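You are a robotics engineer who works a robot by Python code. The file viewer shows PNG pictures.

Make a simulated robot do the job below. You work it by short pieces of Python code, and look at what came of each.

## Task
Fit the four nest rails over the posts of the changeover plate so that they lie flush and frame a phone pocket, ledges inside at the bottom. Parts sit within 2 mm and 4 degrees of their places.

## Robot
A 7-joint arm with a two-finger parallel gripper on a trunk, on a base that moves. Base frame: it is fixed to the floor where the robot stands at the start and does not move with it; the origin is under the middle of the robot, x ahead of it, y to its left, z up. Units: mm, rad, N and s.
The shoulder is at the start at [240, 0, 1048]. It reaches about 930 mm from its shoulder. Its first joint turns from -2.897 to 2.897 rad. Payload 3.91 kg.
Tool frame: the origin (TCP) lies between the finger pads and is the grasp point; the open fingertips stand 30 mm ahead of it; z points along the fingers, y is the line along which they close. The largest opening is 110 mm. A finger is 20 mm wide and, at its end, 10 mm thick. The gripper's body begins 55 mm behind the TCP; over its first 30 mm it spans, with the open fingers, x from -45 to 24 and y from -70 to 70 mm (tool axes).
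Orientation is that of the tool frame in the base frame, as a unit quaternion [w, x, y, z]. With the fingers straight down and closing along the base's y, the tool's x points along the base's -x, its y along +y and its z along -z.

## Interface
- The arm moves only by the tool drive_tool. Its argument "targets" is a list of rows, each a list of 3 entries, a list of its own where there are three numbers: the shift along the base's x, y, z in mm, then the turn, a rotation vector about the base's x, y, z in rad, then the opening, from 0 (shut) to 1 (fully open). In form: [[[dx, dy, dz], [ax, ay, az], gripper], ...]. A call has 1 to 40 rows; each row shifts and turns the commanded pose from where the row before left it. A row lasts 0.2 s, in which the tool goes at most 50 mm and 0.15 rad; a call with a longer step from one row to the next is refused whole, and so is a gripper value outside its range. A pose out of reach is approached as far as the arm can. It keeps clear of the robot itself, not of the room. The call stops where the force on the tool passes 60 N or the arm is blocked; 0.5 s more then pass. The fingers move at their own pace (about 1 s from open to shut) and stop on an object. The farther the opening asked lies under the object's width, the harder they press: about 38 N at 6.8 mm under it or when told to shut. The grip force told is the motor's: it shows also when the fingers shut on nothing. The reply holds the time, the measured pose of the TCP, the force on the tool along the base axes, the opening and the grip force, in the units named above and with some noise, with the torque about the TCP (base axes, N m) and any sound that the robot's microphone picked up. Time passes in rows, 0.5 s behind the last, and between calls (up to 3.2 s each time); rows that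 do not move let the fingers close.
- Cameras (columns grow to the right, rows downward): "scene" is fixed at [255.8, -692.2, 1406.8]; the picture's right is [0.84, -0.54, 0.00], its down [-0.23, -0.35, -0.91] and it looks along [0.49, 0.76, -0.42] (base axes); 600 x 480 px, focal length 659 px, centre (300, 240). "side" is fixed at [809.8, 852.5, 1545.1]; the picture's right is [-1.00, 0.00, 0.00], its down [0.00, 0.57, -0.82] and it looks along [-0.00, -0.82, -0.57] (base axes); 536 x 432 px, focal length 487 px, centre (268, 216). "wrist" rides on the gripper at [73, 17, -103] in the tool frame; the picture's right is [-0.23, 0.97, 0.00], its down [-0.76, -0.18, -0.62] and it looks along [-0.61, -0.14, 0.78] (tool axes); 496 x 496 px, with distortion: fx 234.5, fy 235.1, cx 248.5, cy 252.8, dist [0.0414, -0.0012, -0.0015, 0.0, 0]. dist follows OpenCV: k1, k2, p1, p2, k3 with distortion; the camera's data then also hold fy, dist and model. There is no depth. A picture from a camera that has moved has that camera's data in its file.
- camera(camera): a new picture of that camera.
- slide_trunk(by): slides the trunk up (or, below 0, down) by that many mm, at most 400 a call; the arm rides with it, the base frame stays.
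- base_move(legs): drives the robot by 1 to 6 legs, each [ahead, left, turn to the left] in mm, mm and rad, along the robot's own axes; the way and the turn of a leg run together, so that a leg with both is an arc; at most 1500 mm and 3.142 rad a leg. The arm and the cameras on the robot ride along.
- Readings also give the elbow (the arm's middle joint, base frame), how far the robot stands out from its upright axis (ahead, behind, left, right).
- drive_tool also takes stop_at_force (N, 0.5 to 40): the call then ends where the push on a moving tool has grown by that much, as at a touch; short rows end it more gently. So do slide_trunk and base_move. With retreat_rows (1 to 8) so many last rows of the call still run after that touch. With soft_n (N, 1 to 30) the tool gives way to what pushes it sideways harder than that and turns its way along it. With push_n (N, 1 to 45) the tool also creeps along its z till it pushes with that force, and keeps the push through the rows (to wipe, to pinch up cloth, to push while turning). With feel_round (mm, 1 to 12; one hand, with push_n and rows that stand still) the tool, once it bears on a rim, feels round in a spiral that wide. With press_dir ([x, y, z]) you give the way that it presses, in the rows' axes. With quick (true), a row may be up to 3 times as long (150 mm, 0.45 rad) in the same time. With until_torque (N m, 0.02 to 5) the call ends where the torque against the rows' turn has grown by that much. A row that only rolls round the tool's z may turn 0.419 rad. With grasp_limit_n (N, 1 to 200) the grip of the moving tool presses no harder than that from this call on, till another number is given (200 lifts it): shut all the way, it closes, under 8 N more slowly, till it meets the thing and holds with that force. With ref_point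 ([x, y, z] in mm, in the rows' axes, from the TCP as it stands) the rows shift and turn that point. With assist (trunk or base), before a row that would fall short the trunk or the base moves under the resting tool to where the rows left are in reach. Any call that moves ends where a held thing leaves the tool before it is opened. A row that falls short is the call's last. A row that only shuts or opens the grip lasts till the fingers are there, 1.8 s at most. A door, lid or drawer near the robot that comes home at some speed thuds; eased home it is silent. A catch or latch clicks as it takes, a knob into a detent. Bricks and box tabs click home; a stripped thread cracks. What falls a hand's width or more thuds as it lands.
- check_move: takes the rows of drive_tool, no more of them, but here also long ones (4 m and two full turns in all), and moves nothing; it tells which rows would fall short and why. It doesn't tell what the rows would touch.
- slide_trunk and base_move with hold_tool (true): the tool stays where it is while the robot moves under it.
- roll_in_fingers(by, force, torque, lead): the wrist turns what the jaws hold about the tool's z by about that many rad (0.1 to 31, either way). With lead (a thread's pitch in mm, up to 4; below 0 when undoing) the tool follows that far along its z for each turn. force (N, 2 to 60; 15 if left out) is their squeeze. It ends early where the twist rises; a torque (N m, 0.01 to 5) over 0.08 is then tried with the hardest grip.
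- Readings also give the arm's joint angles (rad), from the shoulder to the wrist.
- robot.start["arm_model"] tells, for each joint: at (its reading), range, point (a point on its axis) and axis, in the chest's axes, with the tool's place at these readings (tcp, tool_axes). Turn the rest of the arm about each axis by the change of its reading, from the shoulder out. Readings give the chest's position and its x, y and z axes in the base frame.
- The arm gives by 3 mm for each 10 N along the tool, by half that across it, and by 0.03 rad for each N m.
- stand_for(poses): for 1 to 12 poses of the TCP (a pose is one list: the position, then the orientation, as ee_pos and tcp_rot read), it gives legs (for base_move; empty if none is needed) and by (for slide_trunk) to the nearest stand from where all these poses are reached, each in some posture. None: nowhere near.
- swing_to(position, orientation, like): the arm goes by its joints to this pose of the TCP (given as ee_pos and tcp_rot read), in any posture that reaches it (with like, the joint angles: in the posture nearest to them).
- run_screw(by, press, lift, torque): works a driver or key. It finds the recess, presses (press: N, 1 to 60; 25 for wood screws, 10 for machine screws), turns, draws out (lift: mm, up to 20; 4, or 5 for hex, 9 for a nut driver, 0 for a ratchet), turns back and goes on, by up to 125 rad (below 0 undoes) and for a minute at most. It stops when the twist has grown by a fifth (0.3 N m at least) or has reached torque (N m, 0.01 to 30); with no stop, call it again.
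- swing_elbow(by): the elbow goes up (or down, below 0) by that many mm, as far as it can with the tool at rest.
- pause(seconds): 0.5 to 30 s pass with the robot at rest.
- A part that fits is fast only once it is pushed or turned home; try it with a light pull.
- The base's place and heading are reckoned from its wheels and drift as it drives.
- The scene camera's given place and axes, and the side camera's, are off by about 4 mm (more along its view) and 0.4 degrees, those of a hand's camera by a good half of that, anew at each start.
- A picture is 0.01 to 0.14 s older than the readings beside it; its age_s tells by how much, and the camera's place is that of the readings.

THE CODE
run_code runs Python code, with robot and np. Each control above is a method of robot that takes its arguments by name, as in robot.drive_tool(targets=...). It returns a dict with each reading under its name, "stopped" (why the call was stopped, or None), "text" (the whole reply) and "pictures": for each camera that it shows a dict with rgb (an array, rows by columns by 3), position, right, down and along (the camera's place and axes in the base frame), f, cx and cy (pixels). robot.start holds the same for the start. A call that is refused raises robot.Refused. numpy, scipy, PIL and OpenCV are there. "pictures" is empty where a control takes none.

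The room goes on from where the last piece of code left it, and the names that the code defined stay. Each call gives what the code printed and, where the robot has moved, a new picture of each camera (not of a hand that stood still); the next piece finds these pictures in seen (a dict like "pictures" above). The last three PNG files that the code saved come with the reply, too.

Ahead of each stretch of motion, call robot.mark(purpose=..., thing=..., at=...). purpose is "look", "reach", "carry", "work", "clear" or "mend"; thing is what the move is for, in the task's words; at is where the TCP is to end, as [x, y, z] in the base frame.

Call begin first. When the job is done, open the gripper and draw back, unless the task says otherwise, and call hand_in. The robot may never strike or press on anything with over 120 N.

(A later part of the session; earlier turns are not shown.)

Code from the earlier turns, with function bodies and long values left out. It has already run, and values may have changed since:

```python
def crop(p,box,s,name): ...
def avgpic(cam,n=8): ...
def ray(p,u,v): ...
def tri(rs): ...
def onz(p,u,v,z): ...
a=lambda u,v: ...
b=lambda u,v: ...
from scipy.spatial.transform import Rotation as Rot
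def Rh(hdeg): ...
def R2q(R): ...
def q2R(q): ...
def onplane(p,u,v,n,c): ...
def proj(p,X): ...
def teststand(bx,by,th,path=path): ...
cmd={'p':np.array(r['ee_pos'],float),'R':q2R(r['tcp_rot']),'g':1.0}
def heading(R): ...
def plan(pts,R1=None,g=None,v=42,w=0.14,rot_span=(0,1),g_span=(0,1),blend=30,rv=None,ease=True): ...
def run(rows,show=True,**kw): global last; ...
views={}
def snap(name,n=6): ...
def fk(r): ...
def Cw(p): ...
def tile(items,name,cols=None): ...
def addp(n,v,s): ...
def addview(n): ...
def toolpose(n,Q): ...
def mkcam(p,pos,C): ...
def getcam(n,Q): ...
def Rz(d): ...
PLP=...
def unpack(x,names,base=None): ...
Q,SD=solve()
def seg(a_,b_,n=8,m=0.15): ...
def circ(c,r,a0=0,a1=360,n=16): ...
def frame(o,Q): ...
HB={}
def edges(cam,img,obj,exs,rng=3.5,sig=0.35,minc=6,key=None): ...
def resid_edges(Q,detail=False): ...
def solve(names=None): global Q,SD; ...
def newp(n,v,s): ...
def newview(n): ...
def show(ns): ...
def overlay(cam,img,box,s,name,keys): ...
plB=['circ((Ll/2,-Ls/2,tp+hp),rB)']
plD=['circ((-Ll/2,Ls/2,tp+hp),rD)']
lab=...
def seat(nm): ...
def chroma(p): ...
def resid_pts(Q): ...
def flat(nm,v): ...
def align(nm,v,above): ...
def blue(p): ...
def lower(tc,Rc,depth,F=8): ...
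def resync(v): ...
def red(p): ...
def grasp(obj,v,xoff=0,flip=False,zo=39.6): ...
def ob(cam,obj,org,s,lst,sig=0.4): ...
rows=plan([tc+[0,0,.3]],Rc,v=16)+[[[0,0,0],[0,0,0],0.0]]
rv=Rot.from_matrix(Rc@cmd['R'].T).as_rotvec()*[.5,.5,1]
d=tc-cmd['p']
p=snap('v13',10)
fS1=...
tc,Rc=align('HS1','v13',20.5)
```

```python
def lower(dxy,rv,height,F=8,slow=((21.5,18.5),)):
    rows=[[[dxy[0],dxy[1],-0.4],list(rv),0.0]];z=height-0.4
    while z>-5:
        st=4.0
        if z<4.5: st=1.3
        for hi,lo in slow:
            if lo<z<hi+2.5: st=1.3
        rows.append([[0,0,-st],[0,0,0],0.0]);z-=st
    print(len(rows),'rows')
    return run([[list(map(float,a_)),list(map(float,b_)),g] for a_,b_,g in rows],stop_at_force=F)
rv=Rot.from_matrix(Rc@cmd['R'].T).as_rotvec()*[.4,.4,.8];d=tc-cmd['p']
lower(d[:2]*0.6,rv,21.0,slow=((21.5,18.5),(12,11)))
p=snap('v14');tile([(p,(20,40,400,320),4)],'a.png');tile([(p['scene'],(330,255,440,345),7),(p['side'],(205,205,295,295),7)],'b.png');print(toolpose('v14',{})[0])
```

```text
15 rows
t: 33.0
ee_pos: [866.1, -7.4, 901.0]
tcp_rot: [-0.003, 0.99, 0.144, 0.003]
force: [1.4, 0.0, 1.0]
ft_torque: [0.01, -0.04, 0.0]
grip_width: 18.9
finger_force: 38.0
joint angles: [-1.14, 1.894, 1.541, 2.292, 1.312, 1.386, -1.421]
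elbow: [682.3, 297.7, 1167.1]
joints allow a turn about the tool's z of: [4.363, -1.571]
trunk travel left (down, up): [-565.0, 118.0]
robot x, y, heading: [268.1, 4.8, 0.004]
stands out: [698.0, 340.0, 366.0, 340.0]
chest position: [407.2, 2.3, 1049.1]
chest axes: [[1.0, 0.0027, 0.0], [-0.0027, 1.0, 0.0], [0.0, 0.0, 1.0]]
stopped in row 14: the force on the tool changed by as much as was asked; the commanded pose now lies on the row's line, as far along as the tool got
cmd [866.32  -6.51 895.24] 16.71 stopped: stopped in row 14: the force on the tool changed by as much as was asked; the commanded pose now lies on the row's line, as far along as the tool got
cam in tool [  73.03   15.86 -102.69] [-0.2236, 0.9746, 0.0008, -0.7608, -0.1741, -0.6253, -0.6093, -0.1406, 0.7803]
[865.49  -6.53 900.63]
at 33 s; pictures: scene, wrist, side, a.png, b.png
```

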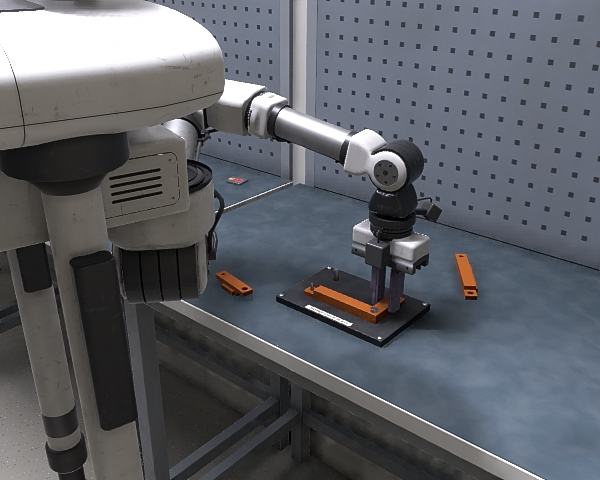

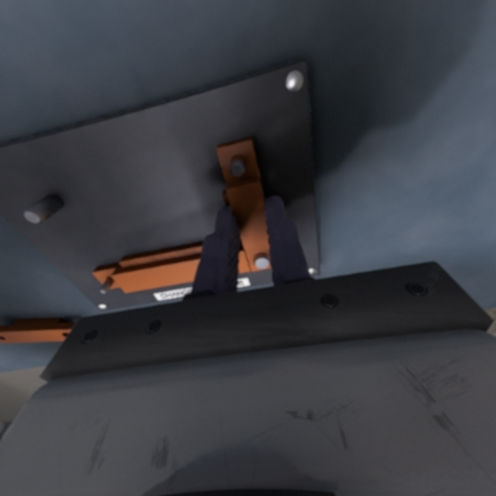

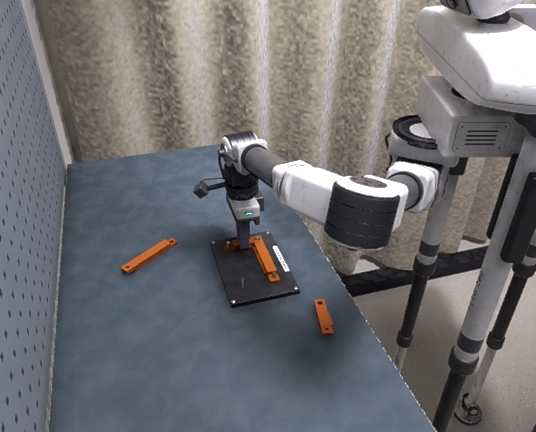

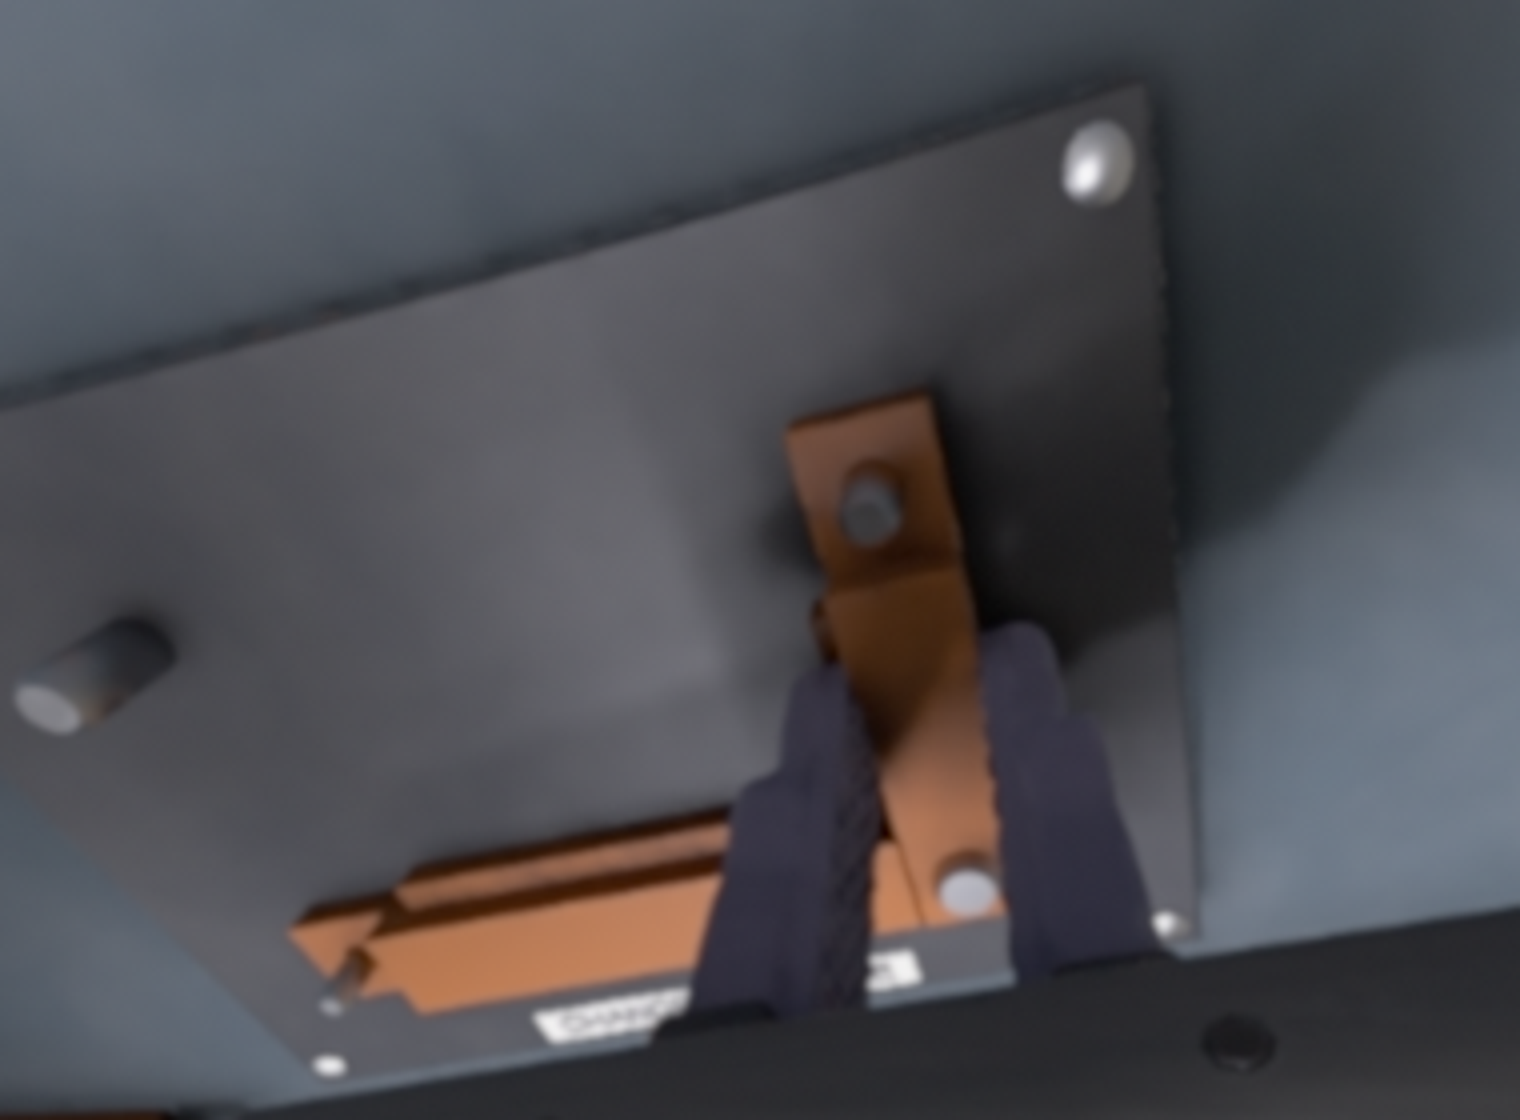

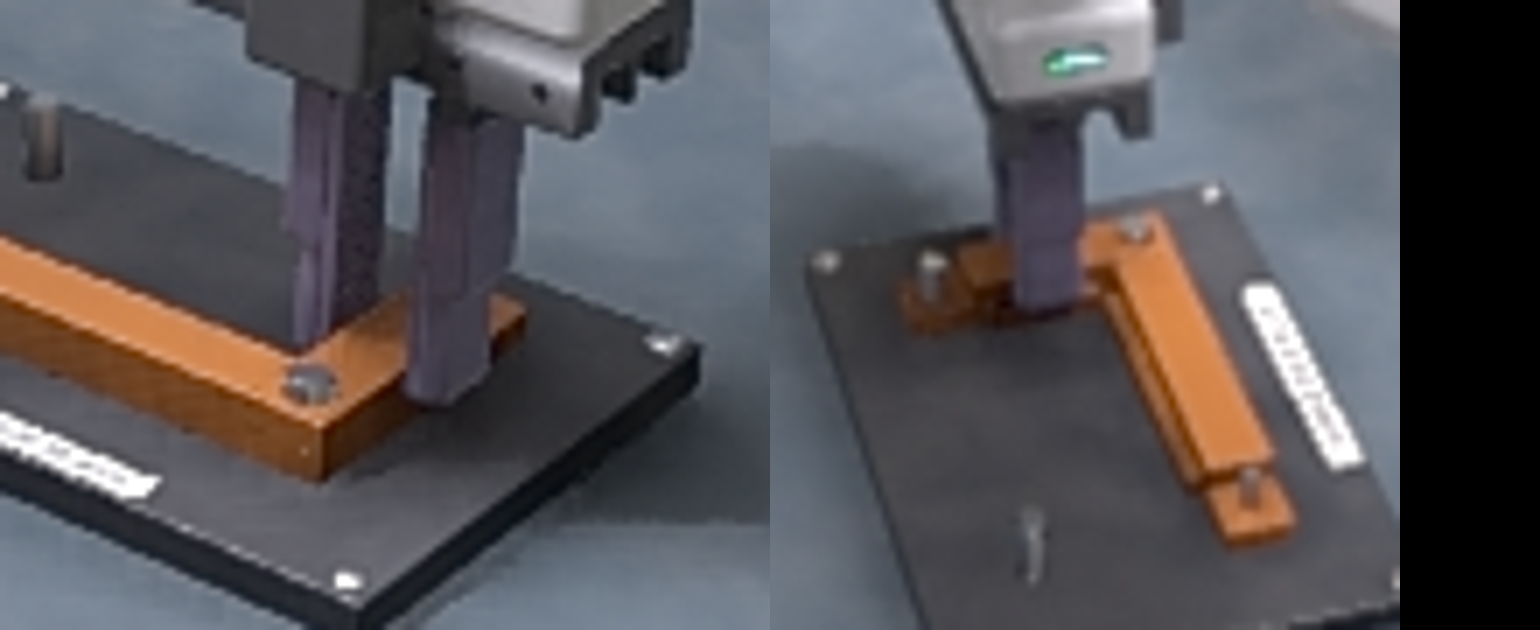

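```python
resync('v14');cmd['R']=Rot.from_rotvec(0.5*Rot.from_matrix(Rh(heading(cmd['R']))@cmd['R'].T).as_rotvec()).as_matrix()@cmd['R']
robot.mark(purpose="clear",thing="short nest rail with one low end",at=[866,-6,925])
run([[[0,0,0],[0,0,0],36/110]],show=False)
o,Rr=frame('L2',Q);tg=o+Rr@[5,0,39.6]
robot.mark(purpose="reach",thing="long nest rail with one low end",at=list(tg))
rows=plan([cmd['p']+[0,0,48],tg+[-12,-2,56],tg+[0,0,30]],Rh(Q['L2'][2]+180),g=40/110,v=36,rot_span=(0.12,0.9),blend=25);print(len(rows))
print(robot.check_move(targets=rows)['text'])
run(rows);p=snap('v15');tile([(p,(130,50,380,300),5)],'a.png');tile([(p['scene'],(290,255,440,345),6),(p['side'],(205,215,305,305),6)],'b.png')
```

```text
10
every row is in reach
t: 36.1
ee_pos: [1066.3, 14.3, 918.3]
tcp_rot: [0.001, 0.899, 0.437, 0.0]
force: [-0.4, -0.2, -0.1]
ft_torque: [0.02, 0.01, 0.0]
grip_width: 38.7
finger_force: 0.1
joint angles: [-0.799, 1.843, 1.658, 1.553, 1.297, 1.489, -1.634]
elbow: [773.5, 228.2, 1141.3]
joints allow a turn about the tool's z of: [4.538, -1.396]
trunk travel left (down, up): [-565.0, 118.0]
robot x, y, heading: [268.2, 4.8, 0.004]
stands out: [883.0, 340.0, 340.0, 340.0]
chest position: [407.3, 2.3, 1049.4]
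chest axes: [[1.0, 0.0028, -0.0001], [-0.0028, 1.0, 0.0], [0.0001, 0.0, 1.0]]
cmd [1067.42   14.44  918.51] 51.93 stopped: None
cam in tool [  73.1    16.95 -103.63] [-0.2272, 0.9738, 0.0005, -0.7619, -0.1774, -0.623, -0.6065, -0.1418, 0.7823]
at 36 s; pictures: scene, wrist, side, a.png, b.png
```

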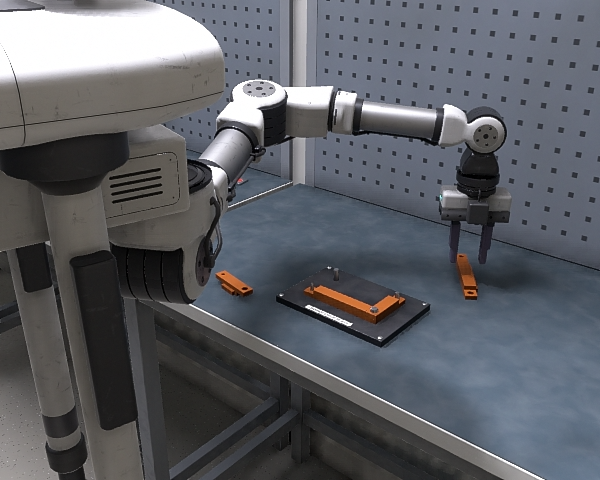

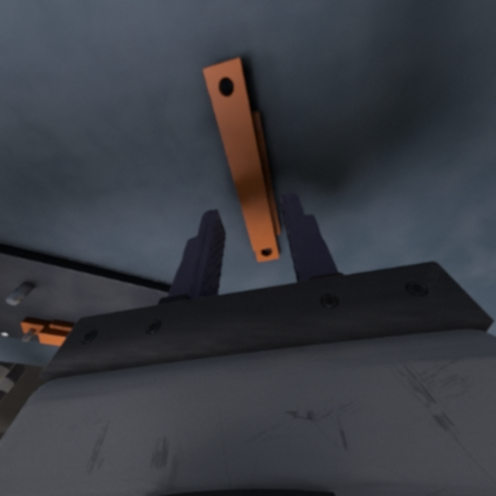

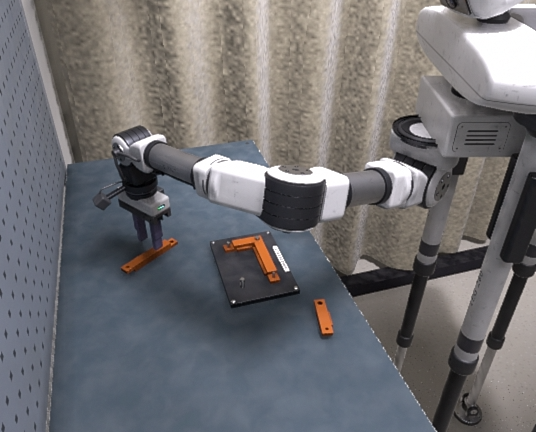

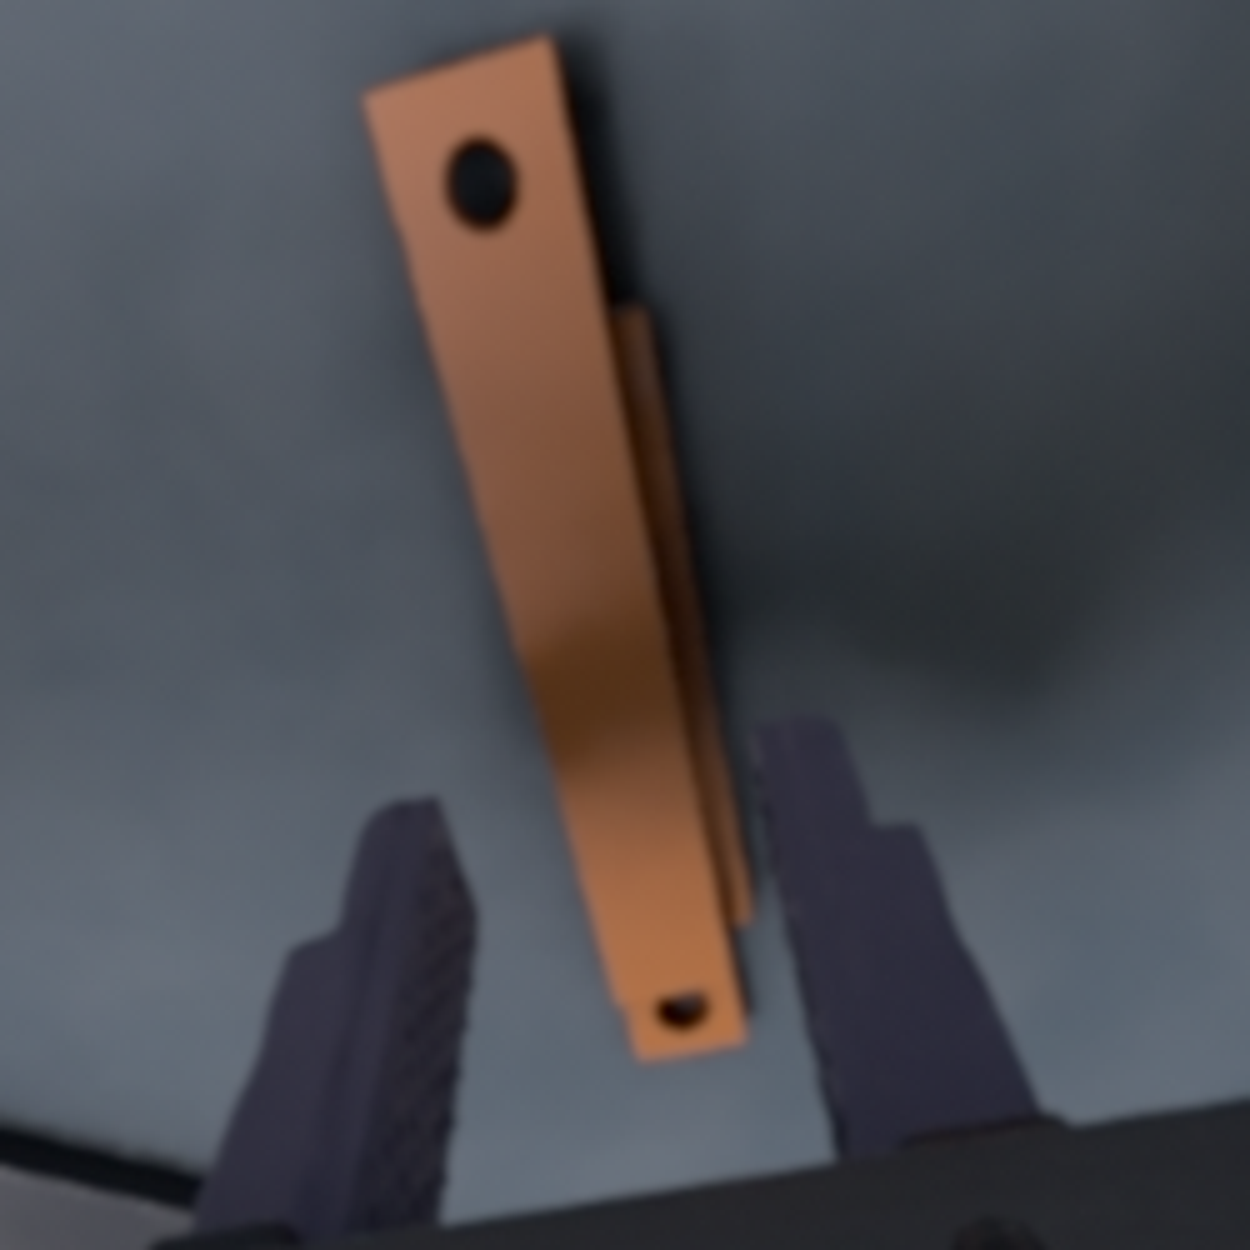

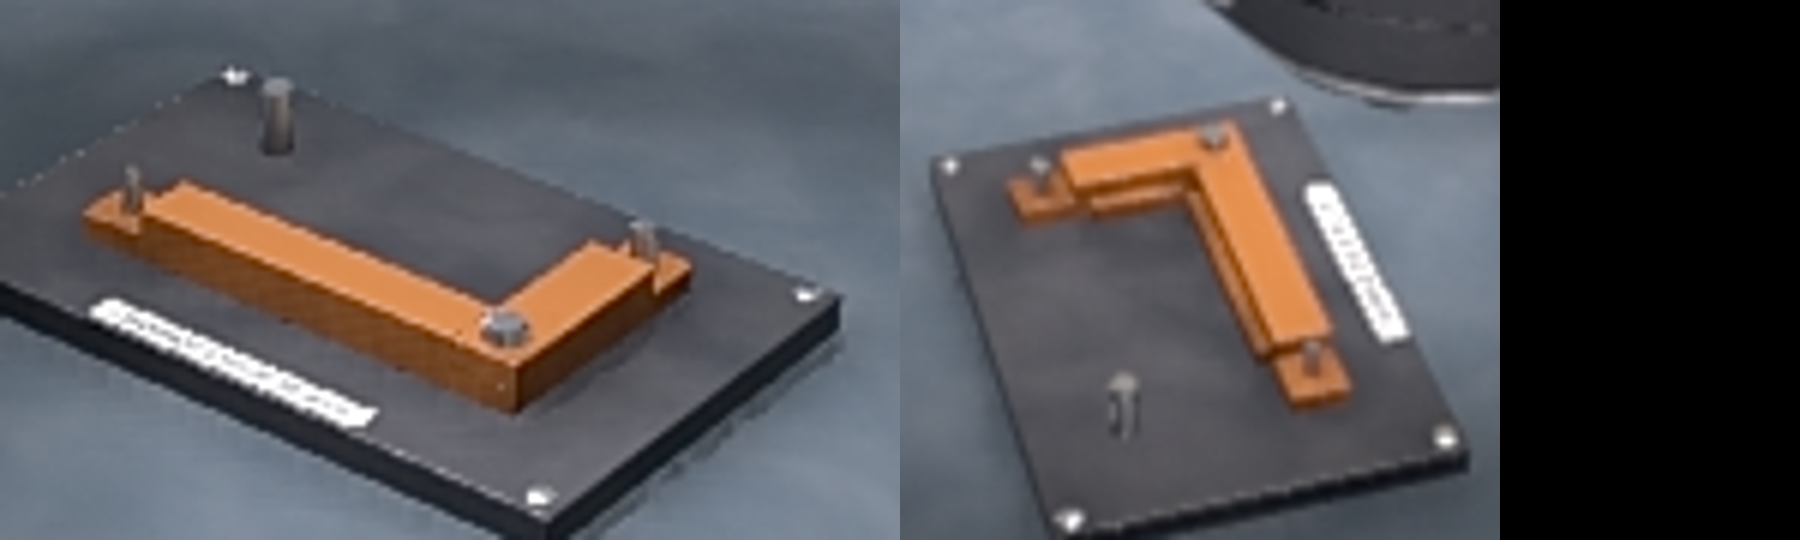

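```python
newview('v15')
ob('v15','L2',(130,50),5,[('-H,0,h',(482,184)),('-H+lg,w/2+lw,lh',(650,301)),('H-lg,w/2+lw,lh',(758,923)),('H+e,-w/2,h/2',(639,1064)),('H+e,w/2,h/2',(750,1044))],0.5)
solve(['v15','L2'])
gL2=['circ((-H,0,h),hC)','seg((-H-e,-w/2,h),(-H-e,w/2,h))','seg((-H-e,-w/2,h),(-H+20,-w/2,h))','seg((-H-e,w/2,h),(-H+40,w/2,h))','seg((H+e,-w/2,h/2),(H+e,w/2,h/2),4,.2)','seg((20,-w/2,h),(H-lap,-w/2,h),6)','seg((15,w/2,h),(H-lap,w/2,h),6)','circ((H,0,h/2),hD,-70,70,6)']
edges('v15',red(p),'L2',gL2,rng=2);solve(['v15','L2','hD','lh','lw'])
show(['v15','L2','hD','lh']);resid_edges(Q,['v15'])
t,R=toolpose('v15',Q);o,Rr=frame('L2',Q);d=R.T@(o-t);print(t,heading(R),R[:,2]*1000,'rail bottom in tool',d)
assert np.linalg.norm(d-[5,0,69.6])<4
grasp('L2','v15',xoff=5,flip=True);p=snap('v16');tile([(p,(130,40,380,300),5)],'a.png');print(toolpose('v16',{}))
```

```text
v15 [0.3976, 1.2974, -0.0048, 0.0008, -0.0002, 0.0013] +- [0.137, 0.142, 0.237, 0.002, 0.002, 0.002]
L2 [1070.46, 18.41, -128.12] +- [0.071, 0.059, 0.081]
hD 4.27 +- 0.22
lh 7.27 +- 0.264
v15 L2 circ((-H,0,h),hC) 16 mean 0.28 sd 0.13
v15 L2 seg((-H-e,-w/2,h),(-H-e,w/2,h)) 8 mean -0.10 sd 0.06
v15 L2 seg((-H-e,-w/2,h),(-H+20,-w/2,h)) 8 mean 0.07 sd 0.15
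v15 L2 seg((-H-e,w/2,h),(-H+40,w/2,h)) 8 mean 0.01 sd 0.16
v15 L2 seg((H+e,-w/2,h/2),(H+e,w/2,h/2),4,.2) 4 mean 0.03 sd 0.08
v15 L2 seg((20,-w/2,h),(H-lap,-w/2,h),6) 6 mean -0.13 sd 0.04
v15 L2 seg((15,w/2,h),(H-lap,w/2,h),6) 6 mean -0.07 sd 0.15
v15 L2 circ((H,0,h/2),hD,-70,70,6) 6 mean 0.01 sd 0.14
[1066.7    15.71  918.64] 51.92618102115848 [    0.83    -0.96 -1000.  ] rail bottom in tool [ 4.46  1.21 69.73]
t: 38.4
ee_pos: [1066.5, 13.3, 889.2]
tcp_rot: [0.001, 0.899, 0.437, 0.001]
force: [-0.6, 0.2, -0.3]
mean force: [-0.1, -0.45, 1.05]
ft_torque: [0.0, -0.02, 0.05]
grip_width: 18.9
finger_force: 38.4
joint angles: [-0.792, 1.806, 1.698, 1.566, 1.335, 1.445, -1.646]
elbow: [778.1, 228.3, 1129.8]
joints allow a turn about the tool's z of: [4.538, -1.396]
trunk travel left (down, up): [-565.0, 118.0]
robot x, y, heading: [268.2, 4.8, 0.004]
stands out: [883.0, 340.0, 340.0, 340.0]
chest position: [407.3, 2.3, 1049.3]
chest axes: [[1.0, 0.0028, -0.0001], [-0.0028, 1.0, 0.0], [0.0001, 0.0, 1.0]]
cmd [1068.09   13.21  888.37] 51.88 stopped: None
cam in tool [  73.23   16.96 -102.59] [-0.2262, 0.974, 0.0002, -0.7618, -0.1768, -0.6233, -0.607, -0.1411, 0.7821]
(array([1066.63,   13.4 ,  888.53]), array([[ 0.62,  0.79,  0.  ],
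       [ 0.79, -0.62, -0.  ],
       [ 0.  ,  0.  , -1.  ]]))
at 38 s; pictures: scene, wrist, side, a.png
```

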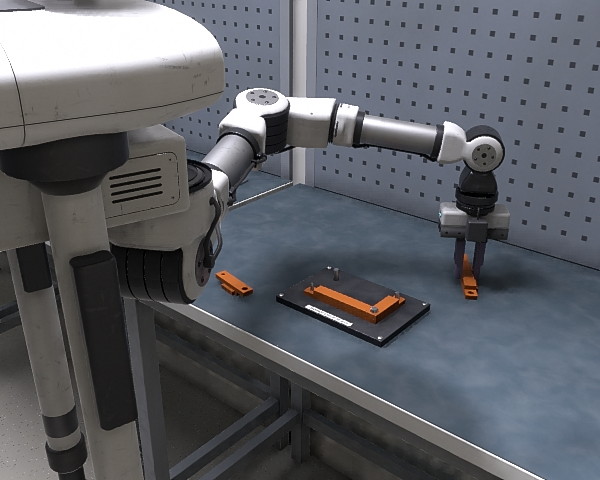

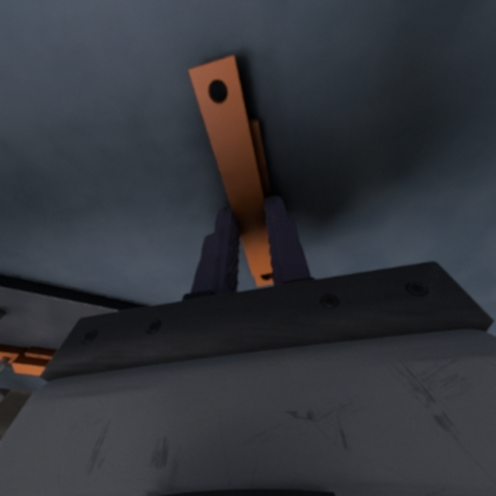

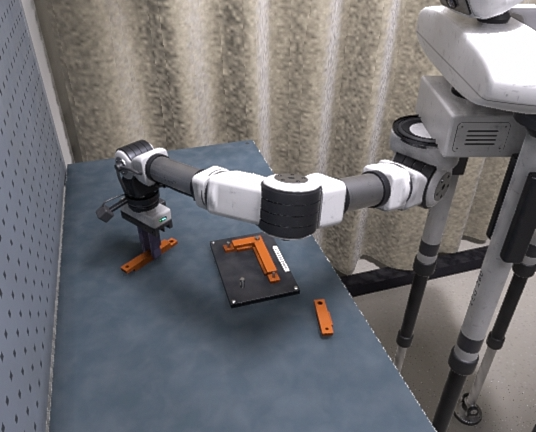

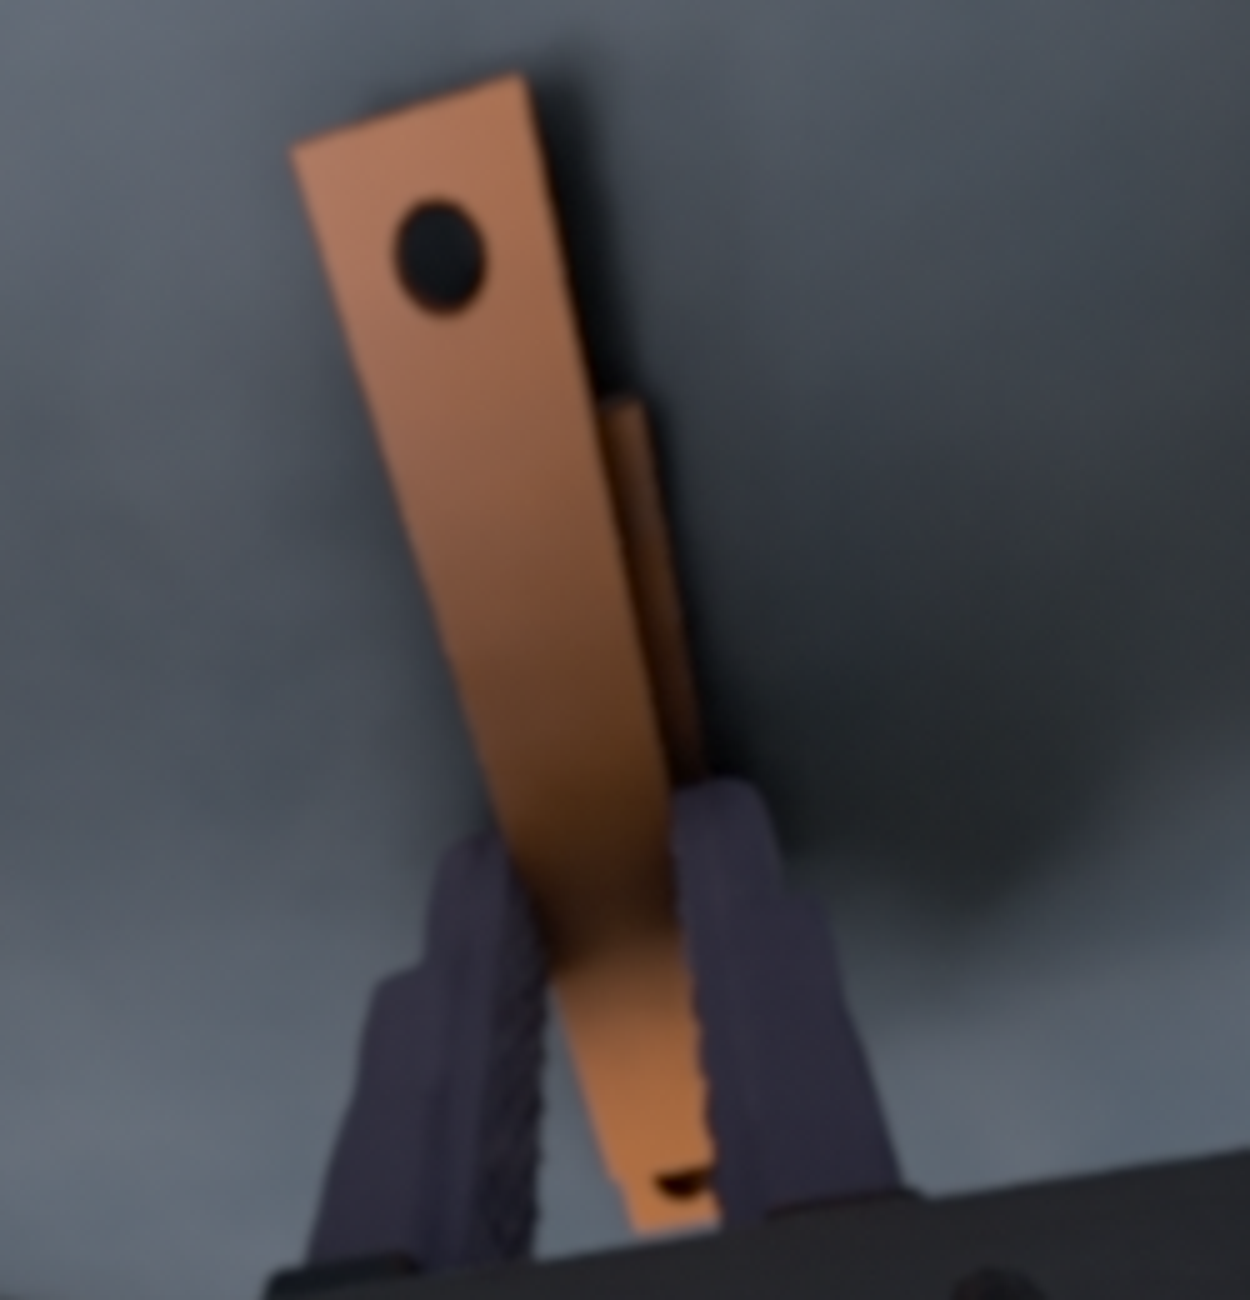

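```python
newview('v16');HB['HL2']=np.diag([-1.,1,-1]);newp('HL2',[5.5,0.1,39.6,0,0,-.003],[3,.3,1.5,.01,.012,.004]);flat('HL2','v16')
ob('tool','HL2',(130,40),5,[('-H,0,h',(441,258)),('H+e,-w/2,h/2',(634,1238))],0.5)
solve(['v16','HL2'])
for it in range(2):
    edges('tool',red(p),'HL2',gL2[:4]+['seg((15,-w/2,h),(H-lap,-w/2,h),6)'],rng=2)
    edges('tool',chroma(p),'HL2',['seg((H+e,-w/2,h/2),(H+e,w/4,h/2),4,.2)'],rng=2,key='hl2end');solve(['v16','HL2'])
show(['v16','HL2'])
tc,Rc=align('HL2','v16',25)
print(tc,heading(Rc));assert np.linalg.norm(tc-[879,69,925])<5
robot.mark(purpose="carry",thing="long nest rail with one low end",at=[879,69,900])
rows=plan([cmd['p']+[-2,0,52],tc+[14,0,14],tc],Rc,v=36,rot_span=(0.08,0.88),blend=25)+[[[0,0,0],[0,0,0],0.0]];print(len(rows))
print(robot.check_move(targets=rows)['text'])
run(rows);p=snap('v17',10);tile([(p,(100,0,480,310),4)],'a.png');tile([(p['scene'],(290,240,440,345),6),(p['side'],(200,210,305,305),6)],'b.png')
```

```text
v16 [0.0, 0.0, -0.3557, 0.0004, -0.0003, 0.0] +- [1.0, 1.0, 0.266, 0.002, 0.002, 0.002]
HL2 [5.3749, -0.0986, 39.1487, 0.001, -0.0017, 0.001] +- [0.059, 0.148, 0.237, 0.009, 0.002, 0.001]
hole -1 off its post (rail axes) [  -1.4  -218.77  -11.51]
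hole 1 off its post (rail axes) [-196.82 -117.02  -11.42]
turn needed (rail axes, mrad) [   -1.72    -1.32 -2181.53] tool z [    2.66    -0.86 -1000.  ]
tool [1066.63   13.4   888.17] -> [878.98  68.93 924.65] cmd [1068.09   13.21  888.37]
[880.45  68.74 924.85] -73.11609037327237
20
every row is in reach
t: 42.8
ee_pos: [880.8, 67.1, 925.2]
tcp_rot: [-0.001, 0.802, -0.598, 0.001]
force: [0.9, 0.4, -1.0]
ft_torque: [-0.01, -0.04, 0.02]
grip_width: 18.9
finger_force: 38.2
joint angles: [-1.29, 1.707, 1.403, 2.211, 1.361, 1.62, 0.346]
elbow: [641.0, 334.4, 1106.5]
joints allow a turn about the tool's z of: [2.618, -3.142]
trunk travel left (down, up): [-565.0, 118.0]
robot x, y, heading: [268.2, 4.8, 0.004]
stands out: [673.0, 340.0, 401.0, 340.0]
chest position: [407.3, 2.3, 1049.1]
chest axes: [[1.0, 0.0028, -0.0001], [-0.0028, 1.0, 0.0], [0.0001, 0.0, 1.0]]
cmd [880.45  68.74 924.85] -73.12 stopped: None
cam in tool [  72.23   15.88 -102.92] [-0.226, 0.9741, -0.0003, -0.7625, -0.1771, -0.6222, -0.6061, -0.1403, 0.7828]
at 43 s; pictures: scene, wrist, side, a.png, b.png
```

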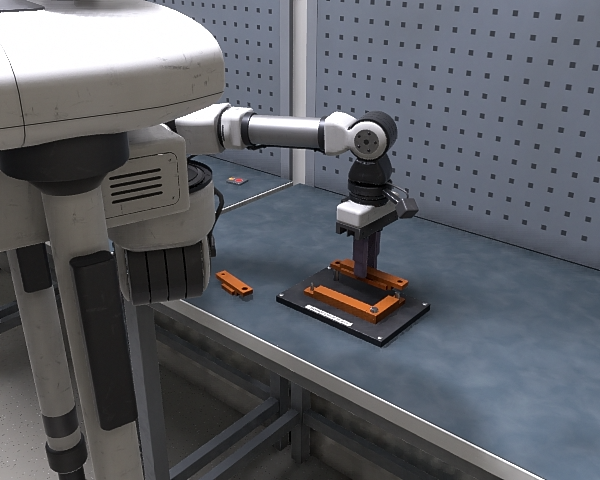

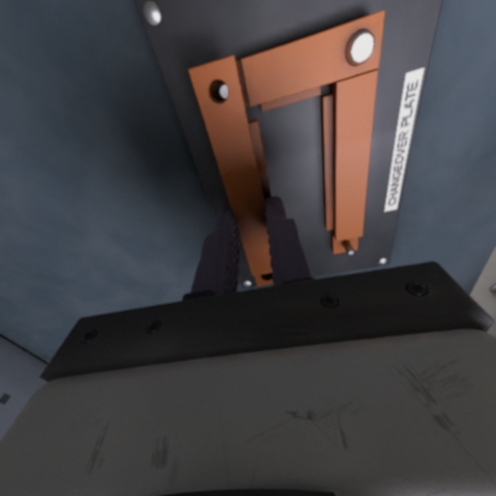

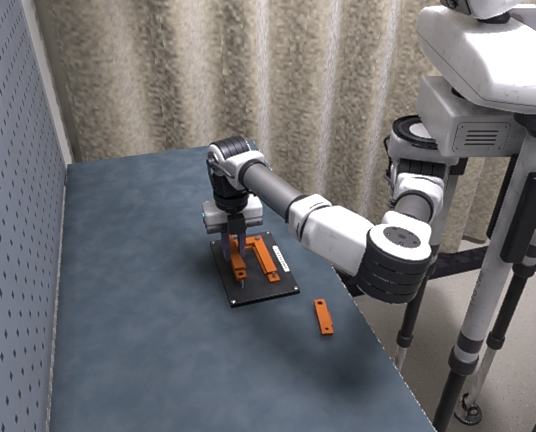

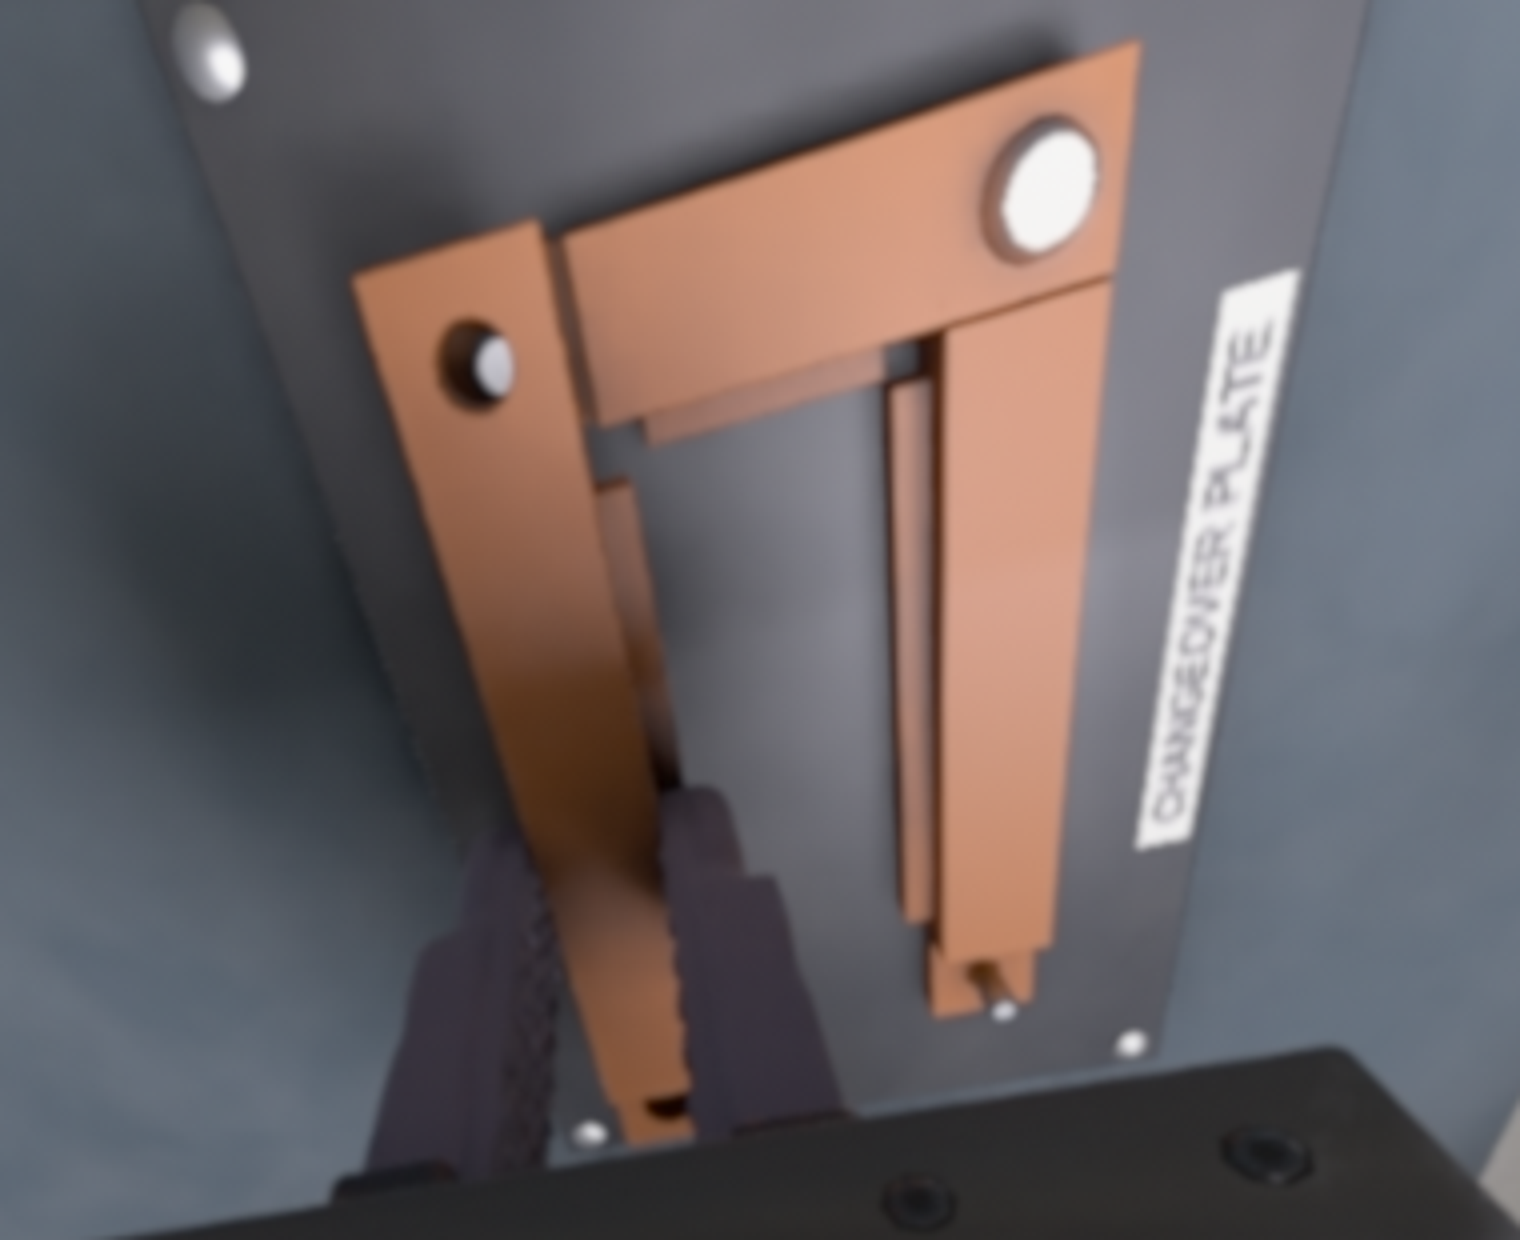

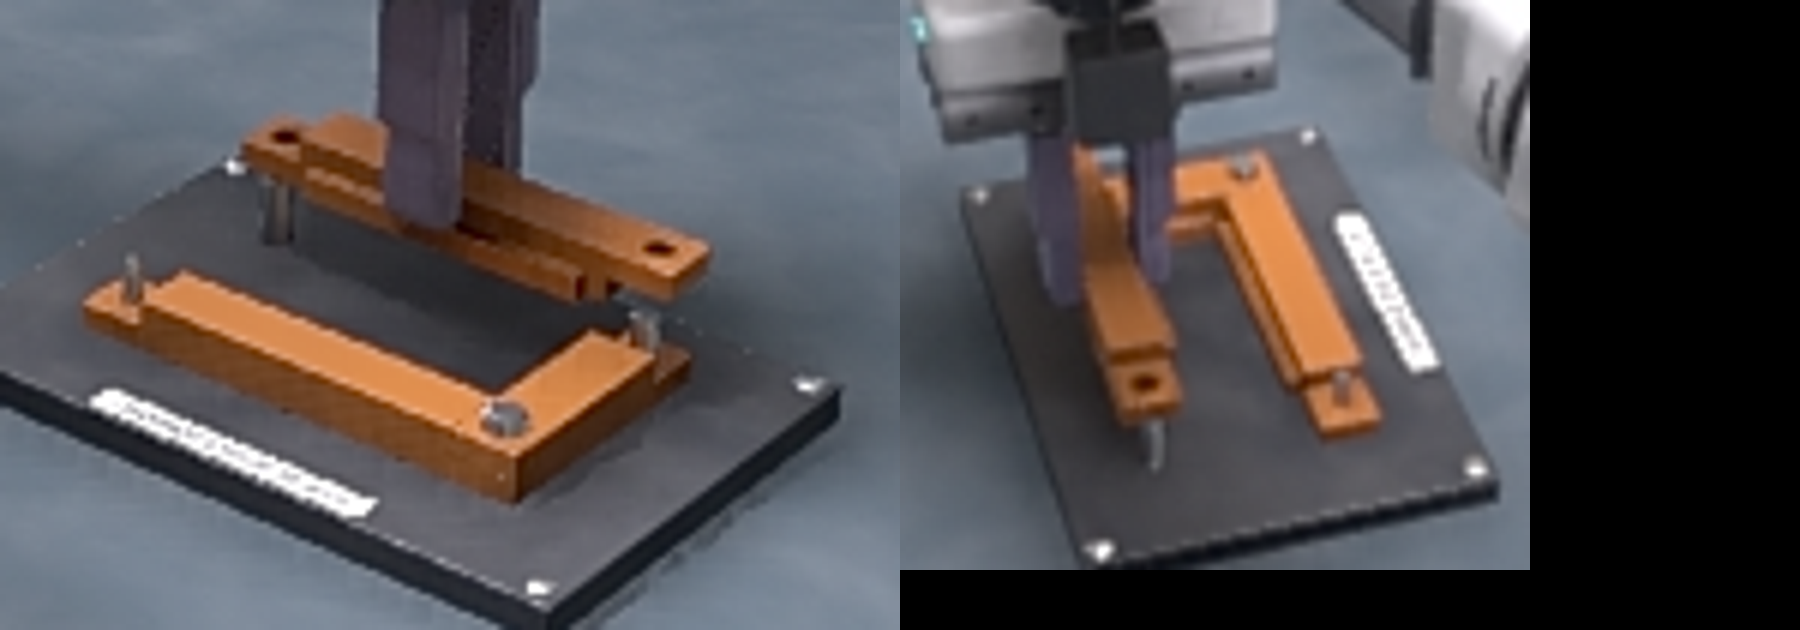

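```python
newview('v17')
ob('v17','PL',(100,0),4,[(PLP['A'],(1004,1010)),(PLP['B'],(1048,190))],0.5);ob('v17','PL',(100,0),4,[(PLP['scrA'],(1132,1044)),(PLP['scrD'],(588,1134))],0.7)
ob('scene','HL2@v17',(290,240),6,[('-H,0,h',(659,247)),('H,0,h/2',(286,135))]);ob('side','HL2@v17',(200,210),6,[('H,0,h/2',(245,383))])
solve(['v17'])
fL2=plB+lab+['circ((Ll/2,Ls/2,tp+hp),rC,20,160,6)']
for it in range(2):
    edges('v17',blue(p),'PL',fL2,rng=2);edges('tool',red(p),'HL2',gL2[:3],rng=2,key='hl2b');solve(['v17','HL2'] if it==0 else None)
show(['z0','tp','hp','h','Ll','Ls','he','PL','v17','HL2']);resid_edges(Q,['v17'])
print(resid_pts(Q).reshape(-1,2)[-12:].T)
tc,Rc=align('HL2','v17',21.5);print(tc,heading(Rc),Rc[:,2]*1000)
```

```text
z0 849.08 +- 0.458
tp 11.63 +- 0.366
hp 20.33 +- 0.222
h 15.4 +- 0.276
Ll 124.21 +- 0.257
Ls 66.23 +- 0.152
he [2.616, -1.6938, 0.143, -0.0008, -0.007, 0.0018] +- [0.305, 0.291, 0.436, 0.001, 0.001, 0.001]
PL [848.89, 54.04, -73.1] +- [0.364, 0.371, 0.095]
v17 [-0.6489, -0.5774, -0.087, -0.0003, -0.0005, -0.0007] +- [0.354, 0.368, 0.292, 0.002, 0.002, 0.001]
HL2 [5.5029, -0.0266, 38.9113, 0.0007, -0.0007, 0.0012] +- [0.23, 0.192, 0.452, 0.009, 0.002, 0.002]
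v17 PL circ((Ll/2,-Ls/2,tp+hp),rB) 16 mean 0.01 sd 0.18
v17 PL seg((bx,by0,tp),(-bx,by0,tp),12,.05) 12 mean 0.07 sd 0.08
v17 PL seg((bx,by1,tp),(-bx,by1,tp),12,.05) 12 mean -0.07 sd 0.11
v17 PL seg((bx,by0,tp),(bx,by1,tp),4,.25) 4 mean -0.05 sd 0.04
v17 PL seg((-bx,by0,tp),(-bx,by1,tp),4,.25) 4 mean -0.03 sd 0.05
v17 PL circ((Ll/2,Ls/2,tp+hp),rC,20,160,6) 6 mean -0.07 sd 0.19
[[ 0.39  1.19 -0.28  0.51 -0.26  0.15  0.01  1.04  0.5   0.22  0.15  0.05]
 [ 0.5  -2.32  0.19  1.51  0.15  0.11  1.05  0.54  0.28  0.71 -0.33  0.16]]
hole -1 off its post (rail axes) [-1.97 -1.08 25.11]
hole 1 off its post (rail axes) [-1.97 -1.83 25.01]
turn needed (rail axes, mrad) [ 3.1  -0.75  6.06] tool z [    2.72    -0.71 -1000.  ]
tool [880.85  67.49 924.67] -> [878.94  68.95 921.12] cmd [880.45  68.74 924.85]
[878.54  70.19 921.29] -72.76932288097572 [   -1.81     2.23 -1000.  ]
at 43 s; pictures: none, as the robot has not moved
```

```python
rv=Rot.from_matrix(Rc@cmd['R'].T).as_rotvec()*[0,0,.8];d=tc-cmd['p']
run([[[float(d[0]*.9),float(d[1]*.9),float(d[2]*.5)],list(map(float,rv)),0.0],[[0,0,float(d[2]*.45)],[0,0,0],0.0]])
p=snap('v18',10);newview('v18')
for it in range(3): edges('v18',blue(p),'PL',fL2[:-1],rng=2.5);solve(['v18'])
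resid_edges(Q,['v18']);show(['v18'])
tc,Rc=align('HL2','v18',20.5);print(tc,heading(Rc),Rc[:,2]*1000)
```

```text
t: 43.7
ee_pos: [878.1, 68.3, 921.6]
tcp_rot: [0.0, 0.805, -0.593, 0.001]
force: [0.1, 0.2, 0.8]
ft_torque: [-0.04, -0.01, -0.01]
grip_width: 18.9
finger_force: 38.5
joint angles: [-1.295, 1.688, 1.405, 2.22, 1.377, 1.63, 0.333]
elbow: [637.3, 338.8, 1098.3]
joints allow a turn about the tool's z of: [2.618, -3.142]
trunk travel left (down, up): [-565.0, 118.0]
robot x, y, heading: [268.2, 4.8, 0.004]
stands out: [671.0, 340.0, 402.0, 340.0]
chest position: [408.7, 3.1, 1050.2]
chest axes: [[1.0, 0.0028, 0.0], [-0.0028, 1.0, 0.0], [0.0, 0.0, 1.0]]
cmd [878.73  70.05 921.47] -72.84 stopped: None
cam in tool [  72.55   17.32 -102.7 ] [-0.2286, 0.9735, -0.0003, -0.7611, -0.179, -0.6234, -0.6069, -0.1423, 0.7819]
v18 PL circ((Ll/2,-Ls/2,tp+hp),rB) 16 mean 0.13 sd 0.12
v18 PL seg((bx,by0,tp),(-bx,by0,tp),12,.05) 12 mean 0.08 sd 0.07
v18 PL seg((bx,by1,tp),(-bx,by1,tp),12,.05) 12 mean -0.07 sd 0.14
v18 PL seg((bx,by0,tp),(bx,by1,tp),4,.25) 4 mean 0.03 sd 0.04
v18 PL seg((-bx,by0,tp),(-bx,by1,tp),4,.25) 4 mean -0.01 sd 0.04
v18 [0.8321, 0.3071, 0.1377, -0.0003, 0.0001, -0.0005] +- [0.189, 0.146, 0.326, 0.002, 0.002, 0.001]
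hole -1 off its post (rail axes) [ 0.18  0.14 21.6 ]
hole 1 off its post (rail axes) [ 0.18  0.52 21.57]
turn needed (rail axes, mrad) [ 1.31 -0.27 -3.02] tool z [    0.87    -0.76 -1000.  ]
tool [878.53  69.02 921.2 ] -> [878.94  68.95 920.12] cmd [878.73  70.05 921.47]
[879.13  69.97 920.39] -73.01160385276569 [    0.05     2.29 -1000.  ]
at 44 s; pictures: scene, wrist, side
```

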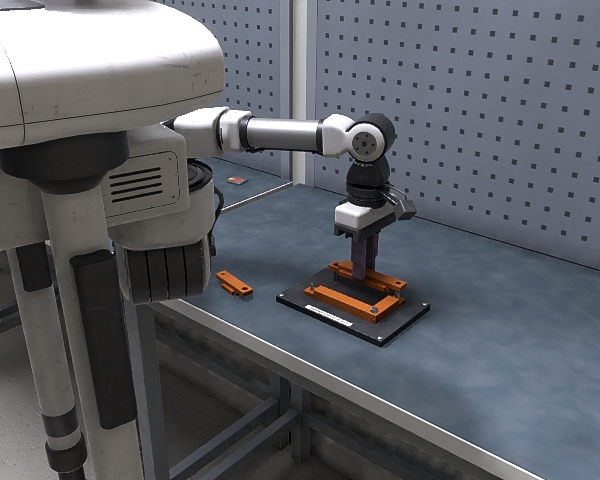

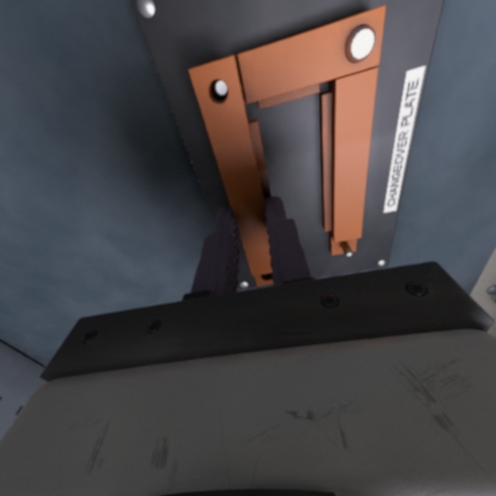

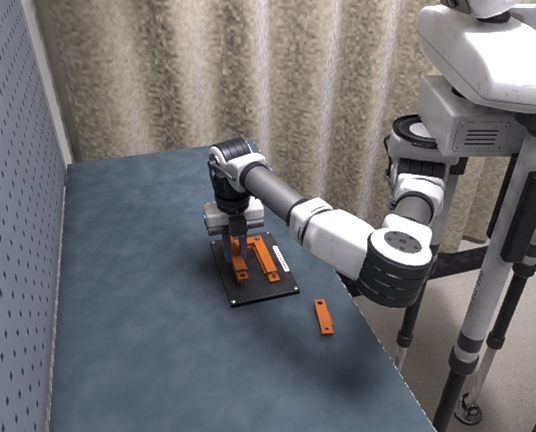

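```python
rv=Rot.from_matrix(Rc@cmd['R'].T).as_rotvec()*[0,0,.5];d=tc-cmd['p']
lower(d[:2]*0.7,rv,21.6,slow=((21.5,18.5),(12,11)))
p=snap('v19');tile([(p,(100,0,480,310),3)],'a.png');tile([(p['scene'],(290,240,440,345),6),(p['side'],(200,210,305,305),6)],'b.png');print(toolpose('v19',{})[0])
```

```text
15 rows
t: 47.1
ee_pos: [879.1, 68.7, 901.2]
tcp_rot: [0.002, 0.804, -0.595, 0.002]
force: [0.1, -5.0, 0.7]
ft_torque: [-0.04, 0.07, 0.0]
grip_width: 18.9
finger_force: 37.8
joint angles: [-1.299, 1.663, 1.454, 2.231, 1.422, 1.602, 0.339]
elbow: [636.6, 336.1, 1085.7]
joints allow a turn about the tool's z of: [2.618, -3.316]
trunk travel left (down, up): [-565.0, 117.0]
robot x, y, heading: [268.2, 4.7, 0.004]
stands out: [671.0, 340.0, 403.0, 340.0]
chest position: [408.7, 2.8, 1050.0]
chest axes: [[1.0, 0.0027, 0.0], [-0.0027, 1.0, 0.0003], [0.0, -0.0003, 1.0]]
stopped in row 15: the force on the tool changed by as much as was asked; the commanded pose now lies on the row's line, as far along as the tool got
cmd [879.01  69.99 894.77] -72.92 stopped: stopped in row 15: the force on the tool changed by as much as was asked; the commanded pose now lies on the row's line, as far along as the tool got
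cam in tool [  73.3    16.35 -102.38] [-0.2272, 0.9738, -0.0011, -0.7614, -0.1783, -0.6231, -0.607, -0.1408, 0.7821]
[879.67  68.64 900.31]
at 47 s; pictures: scene, wrist, side, a.png, b.png
```

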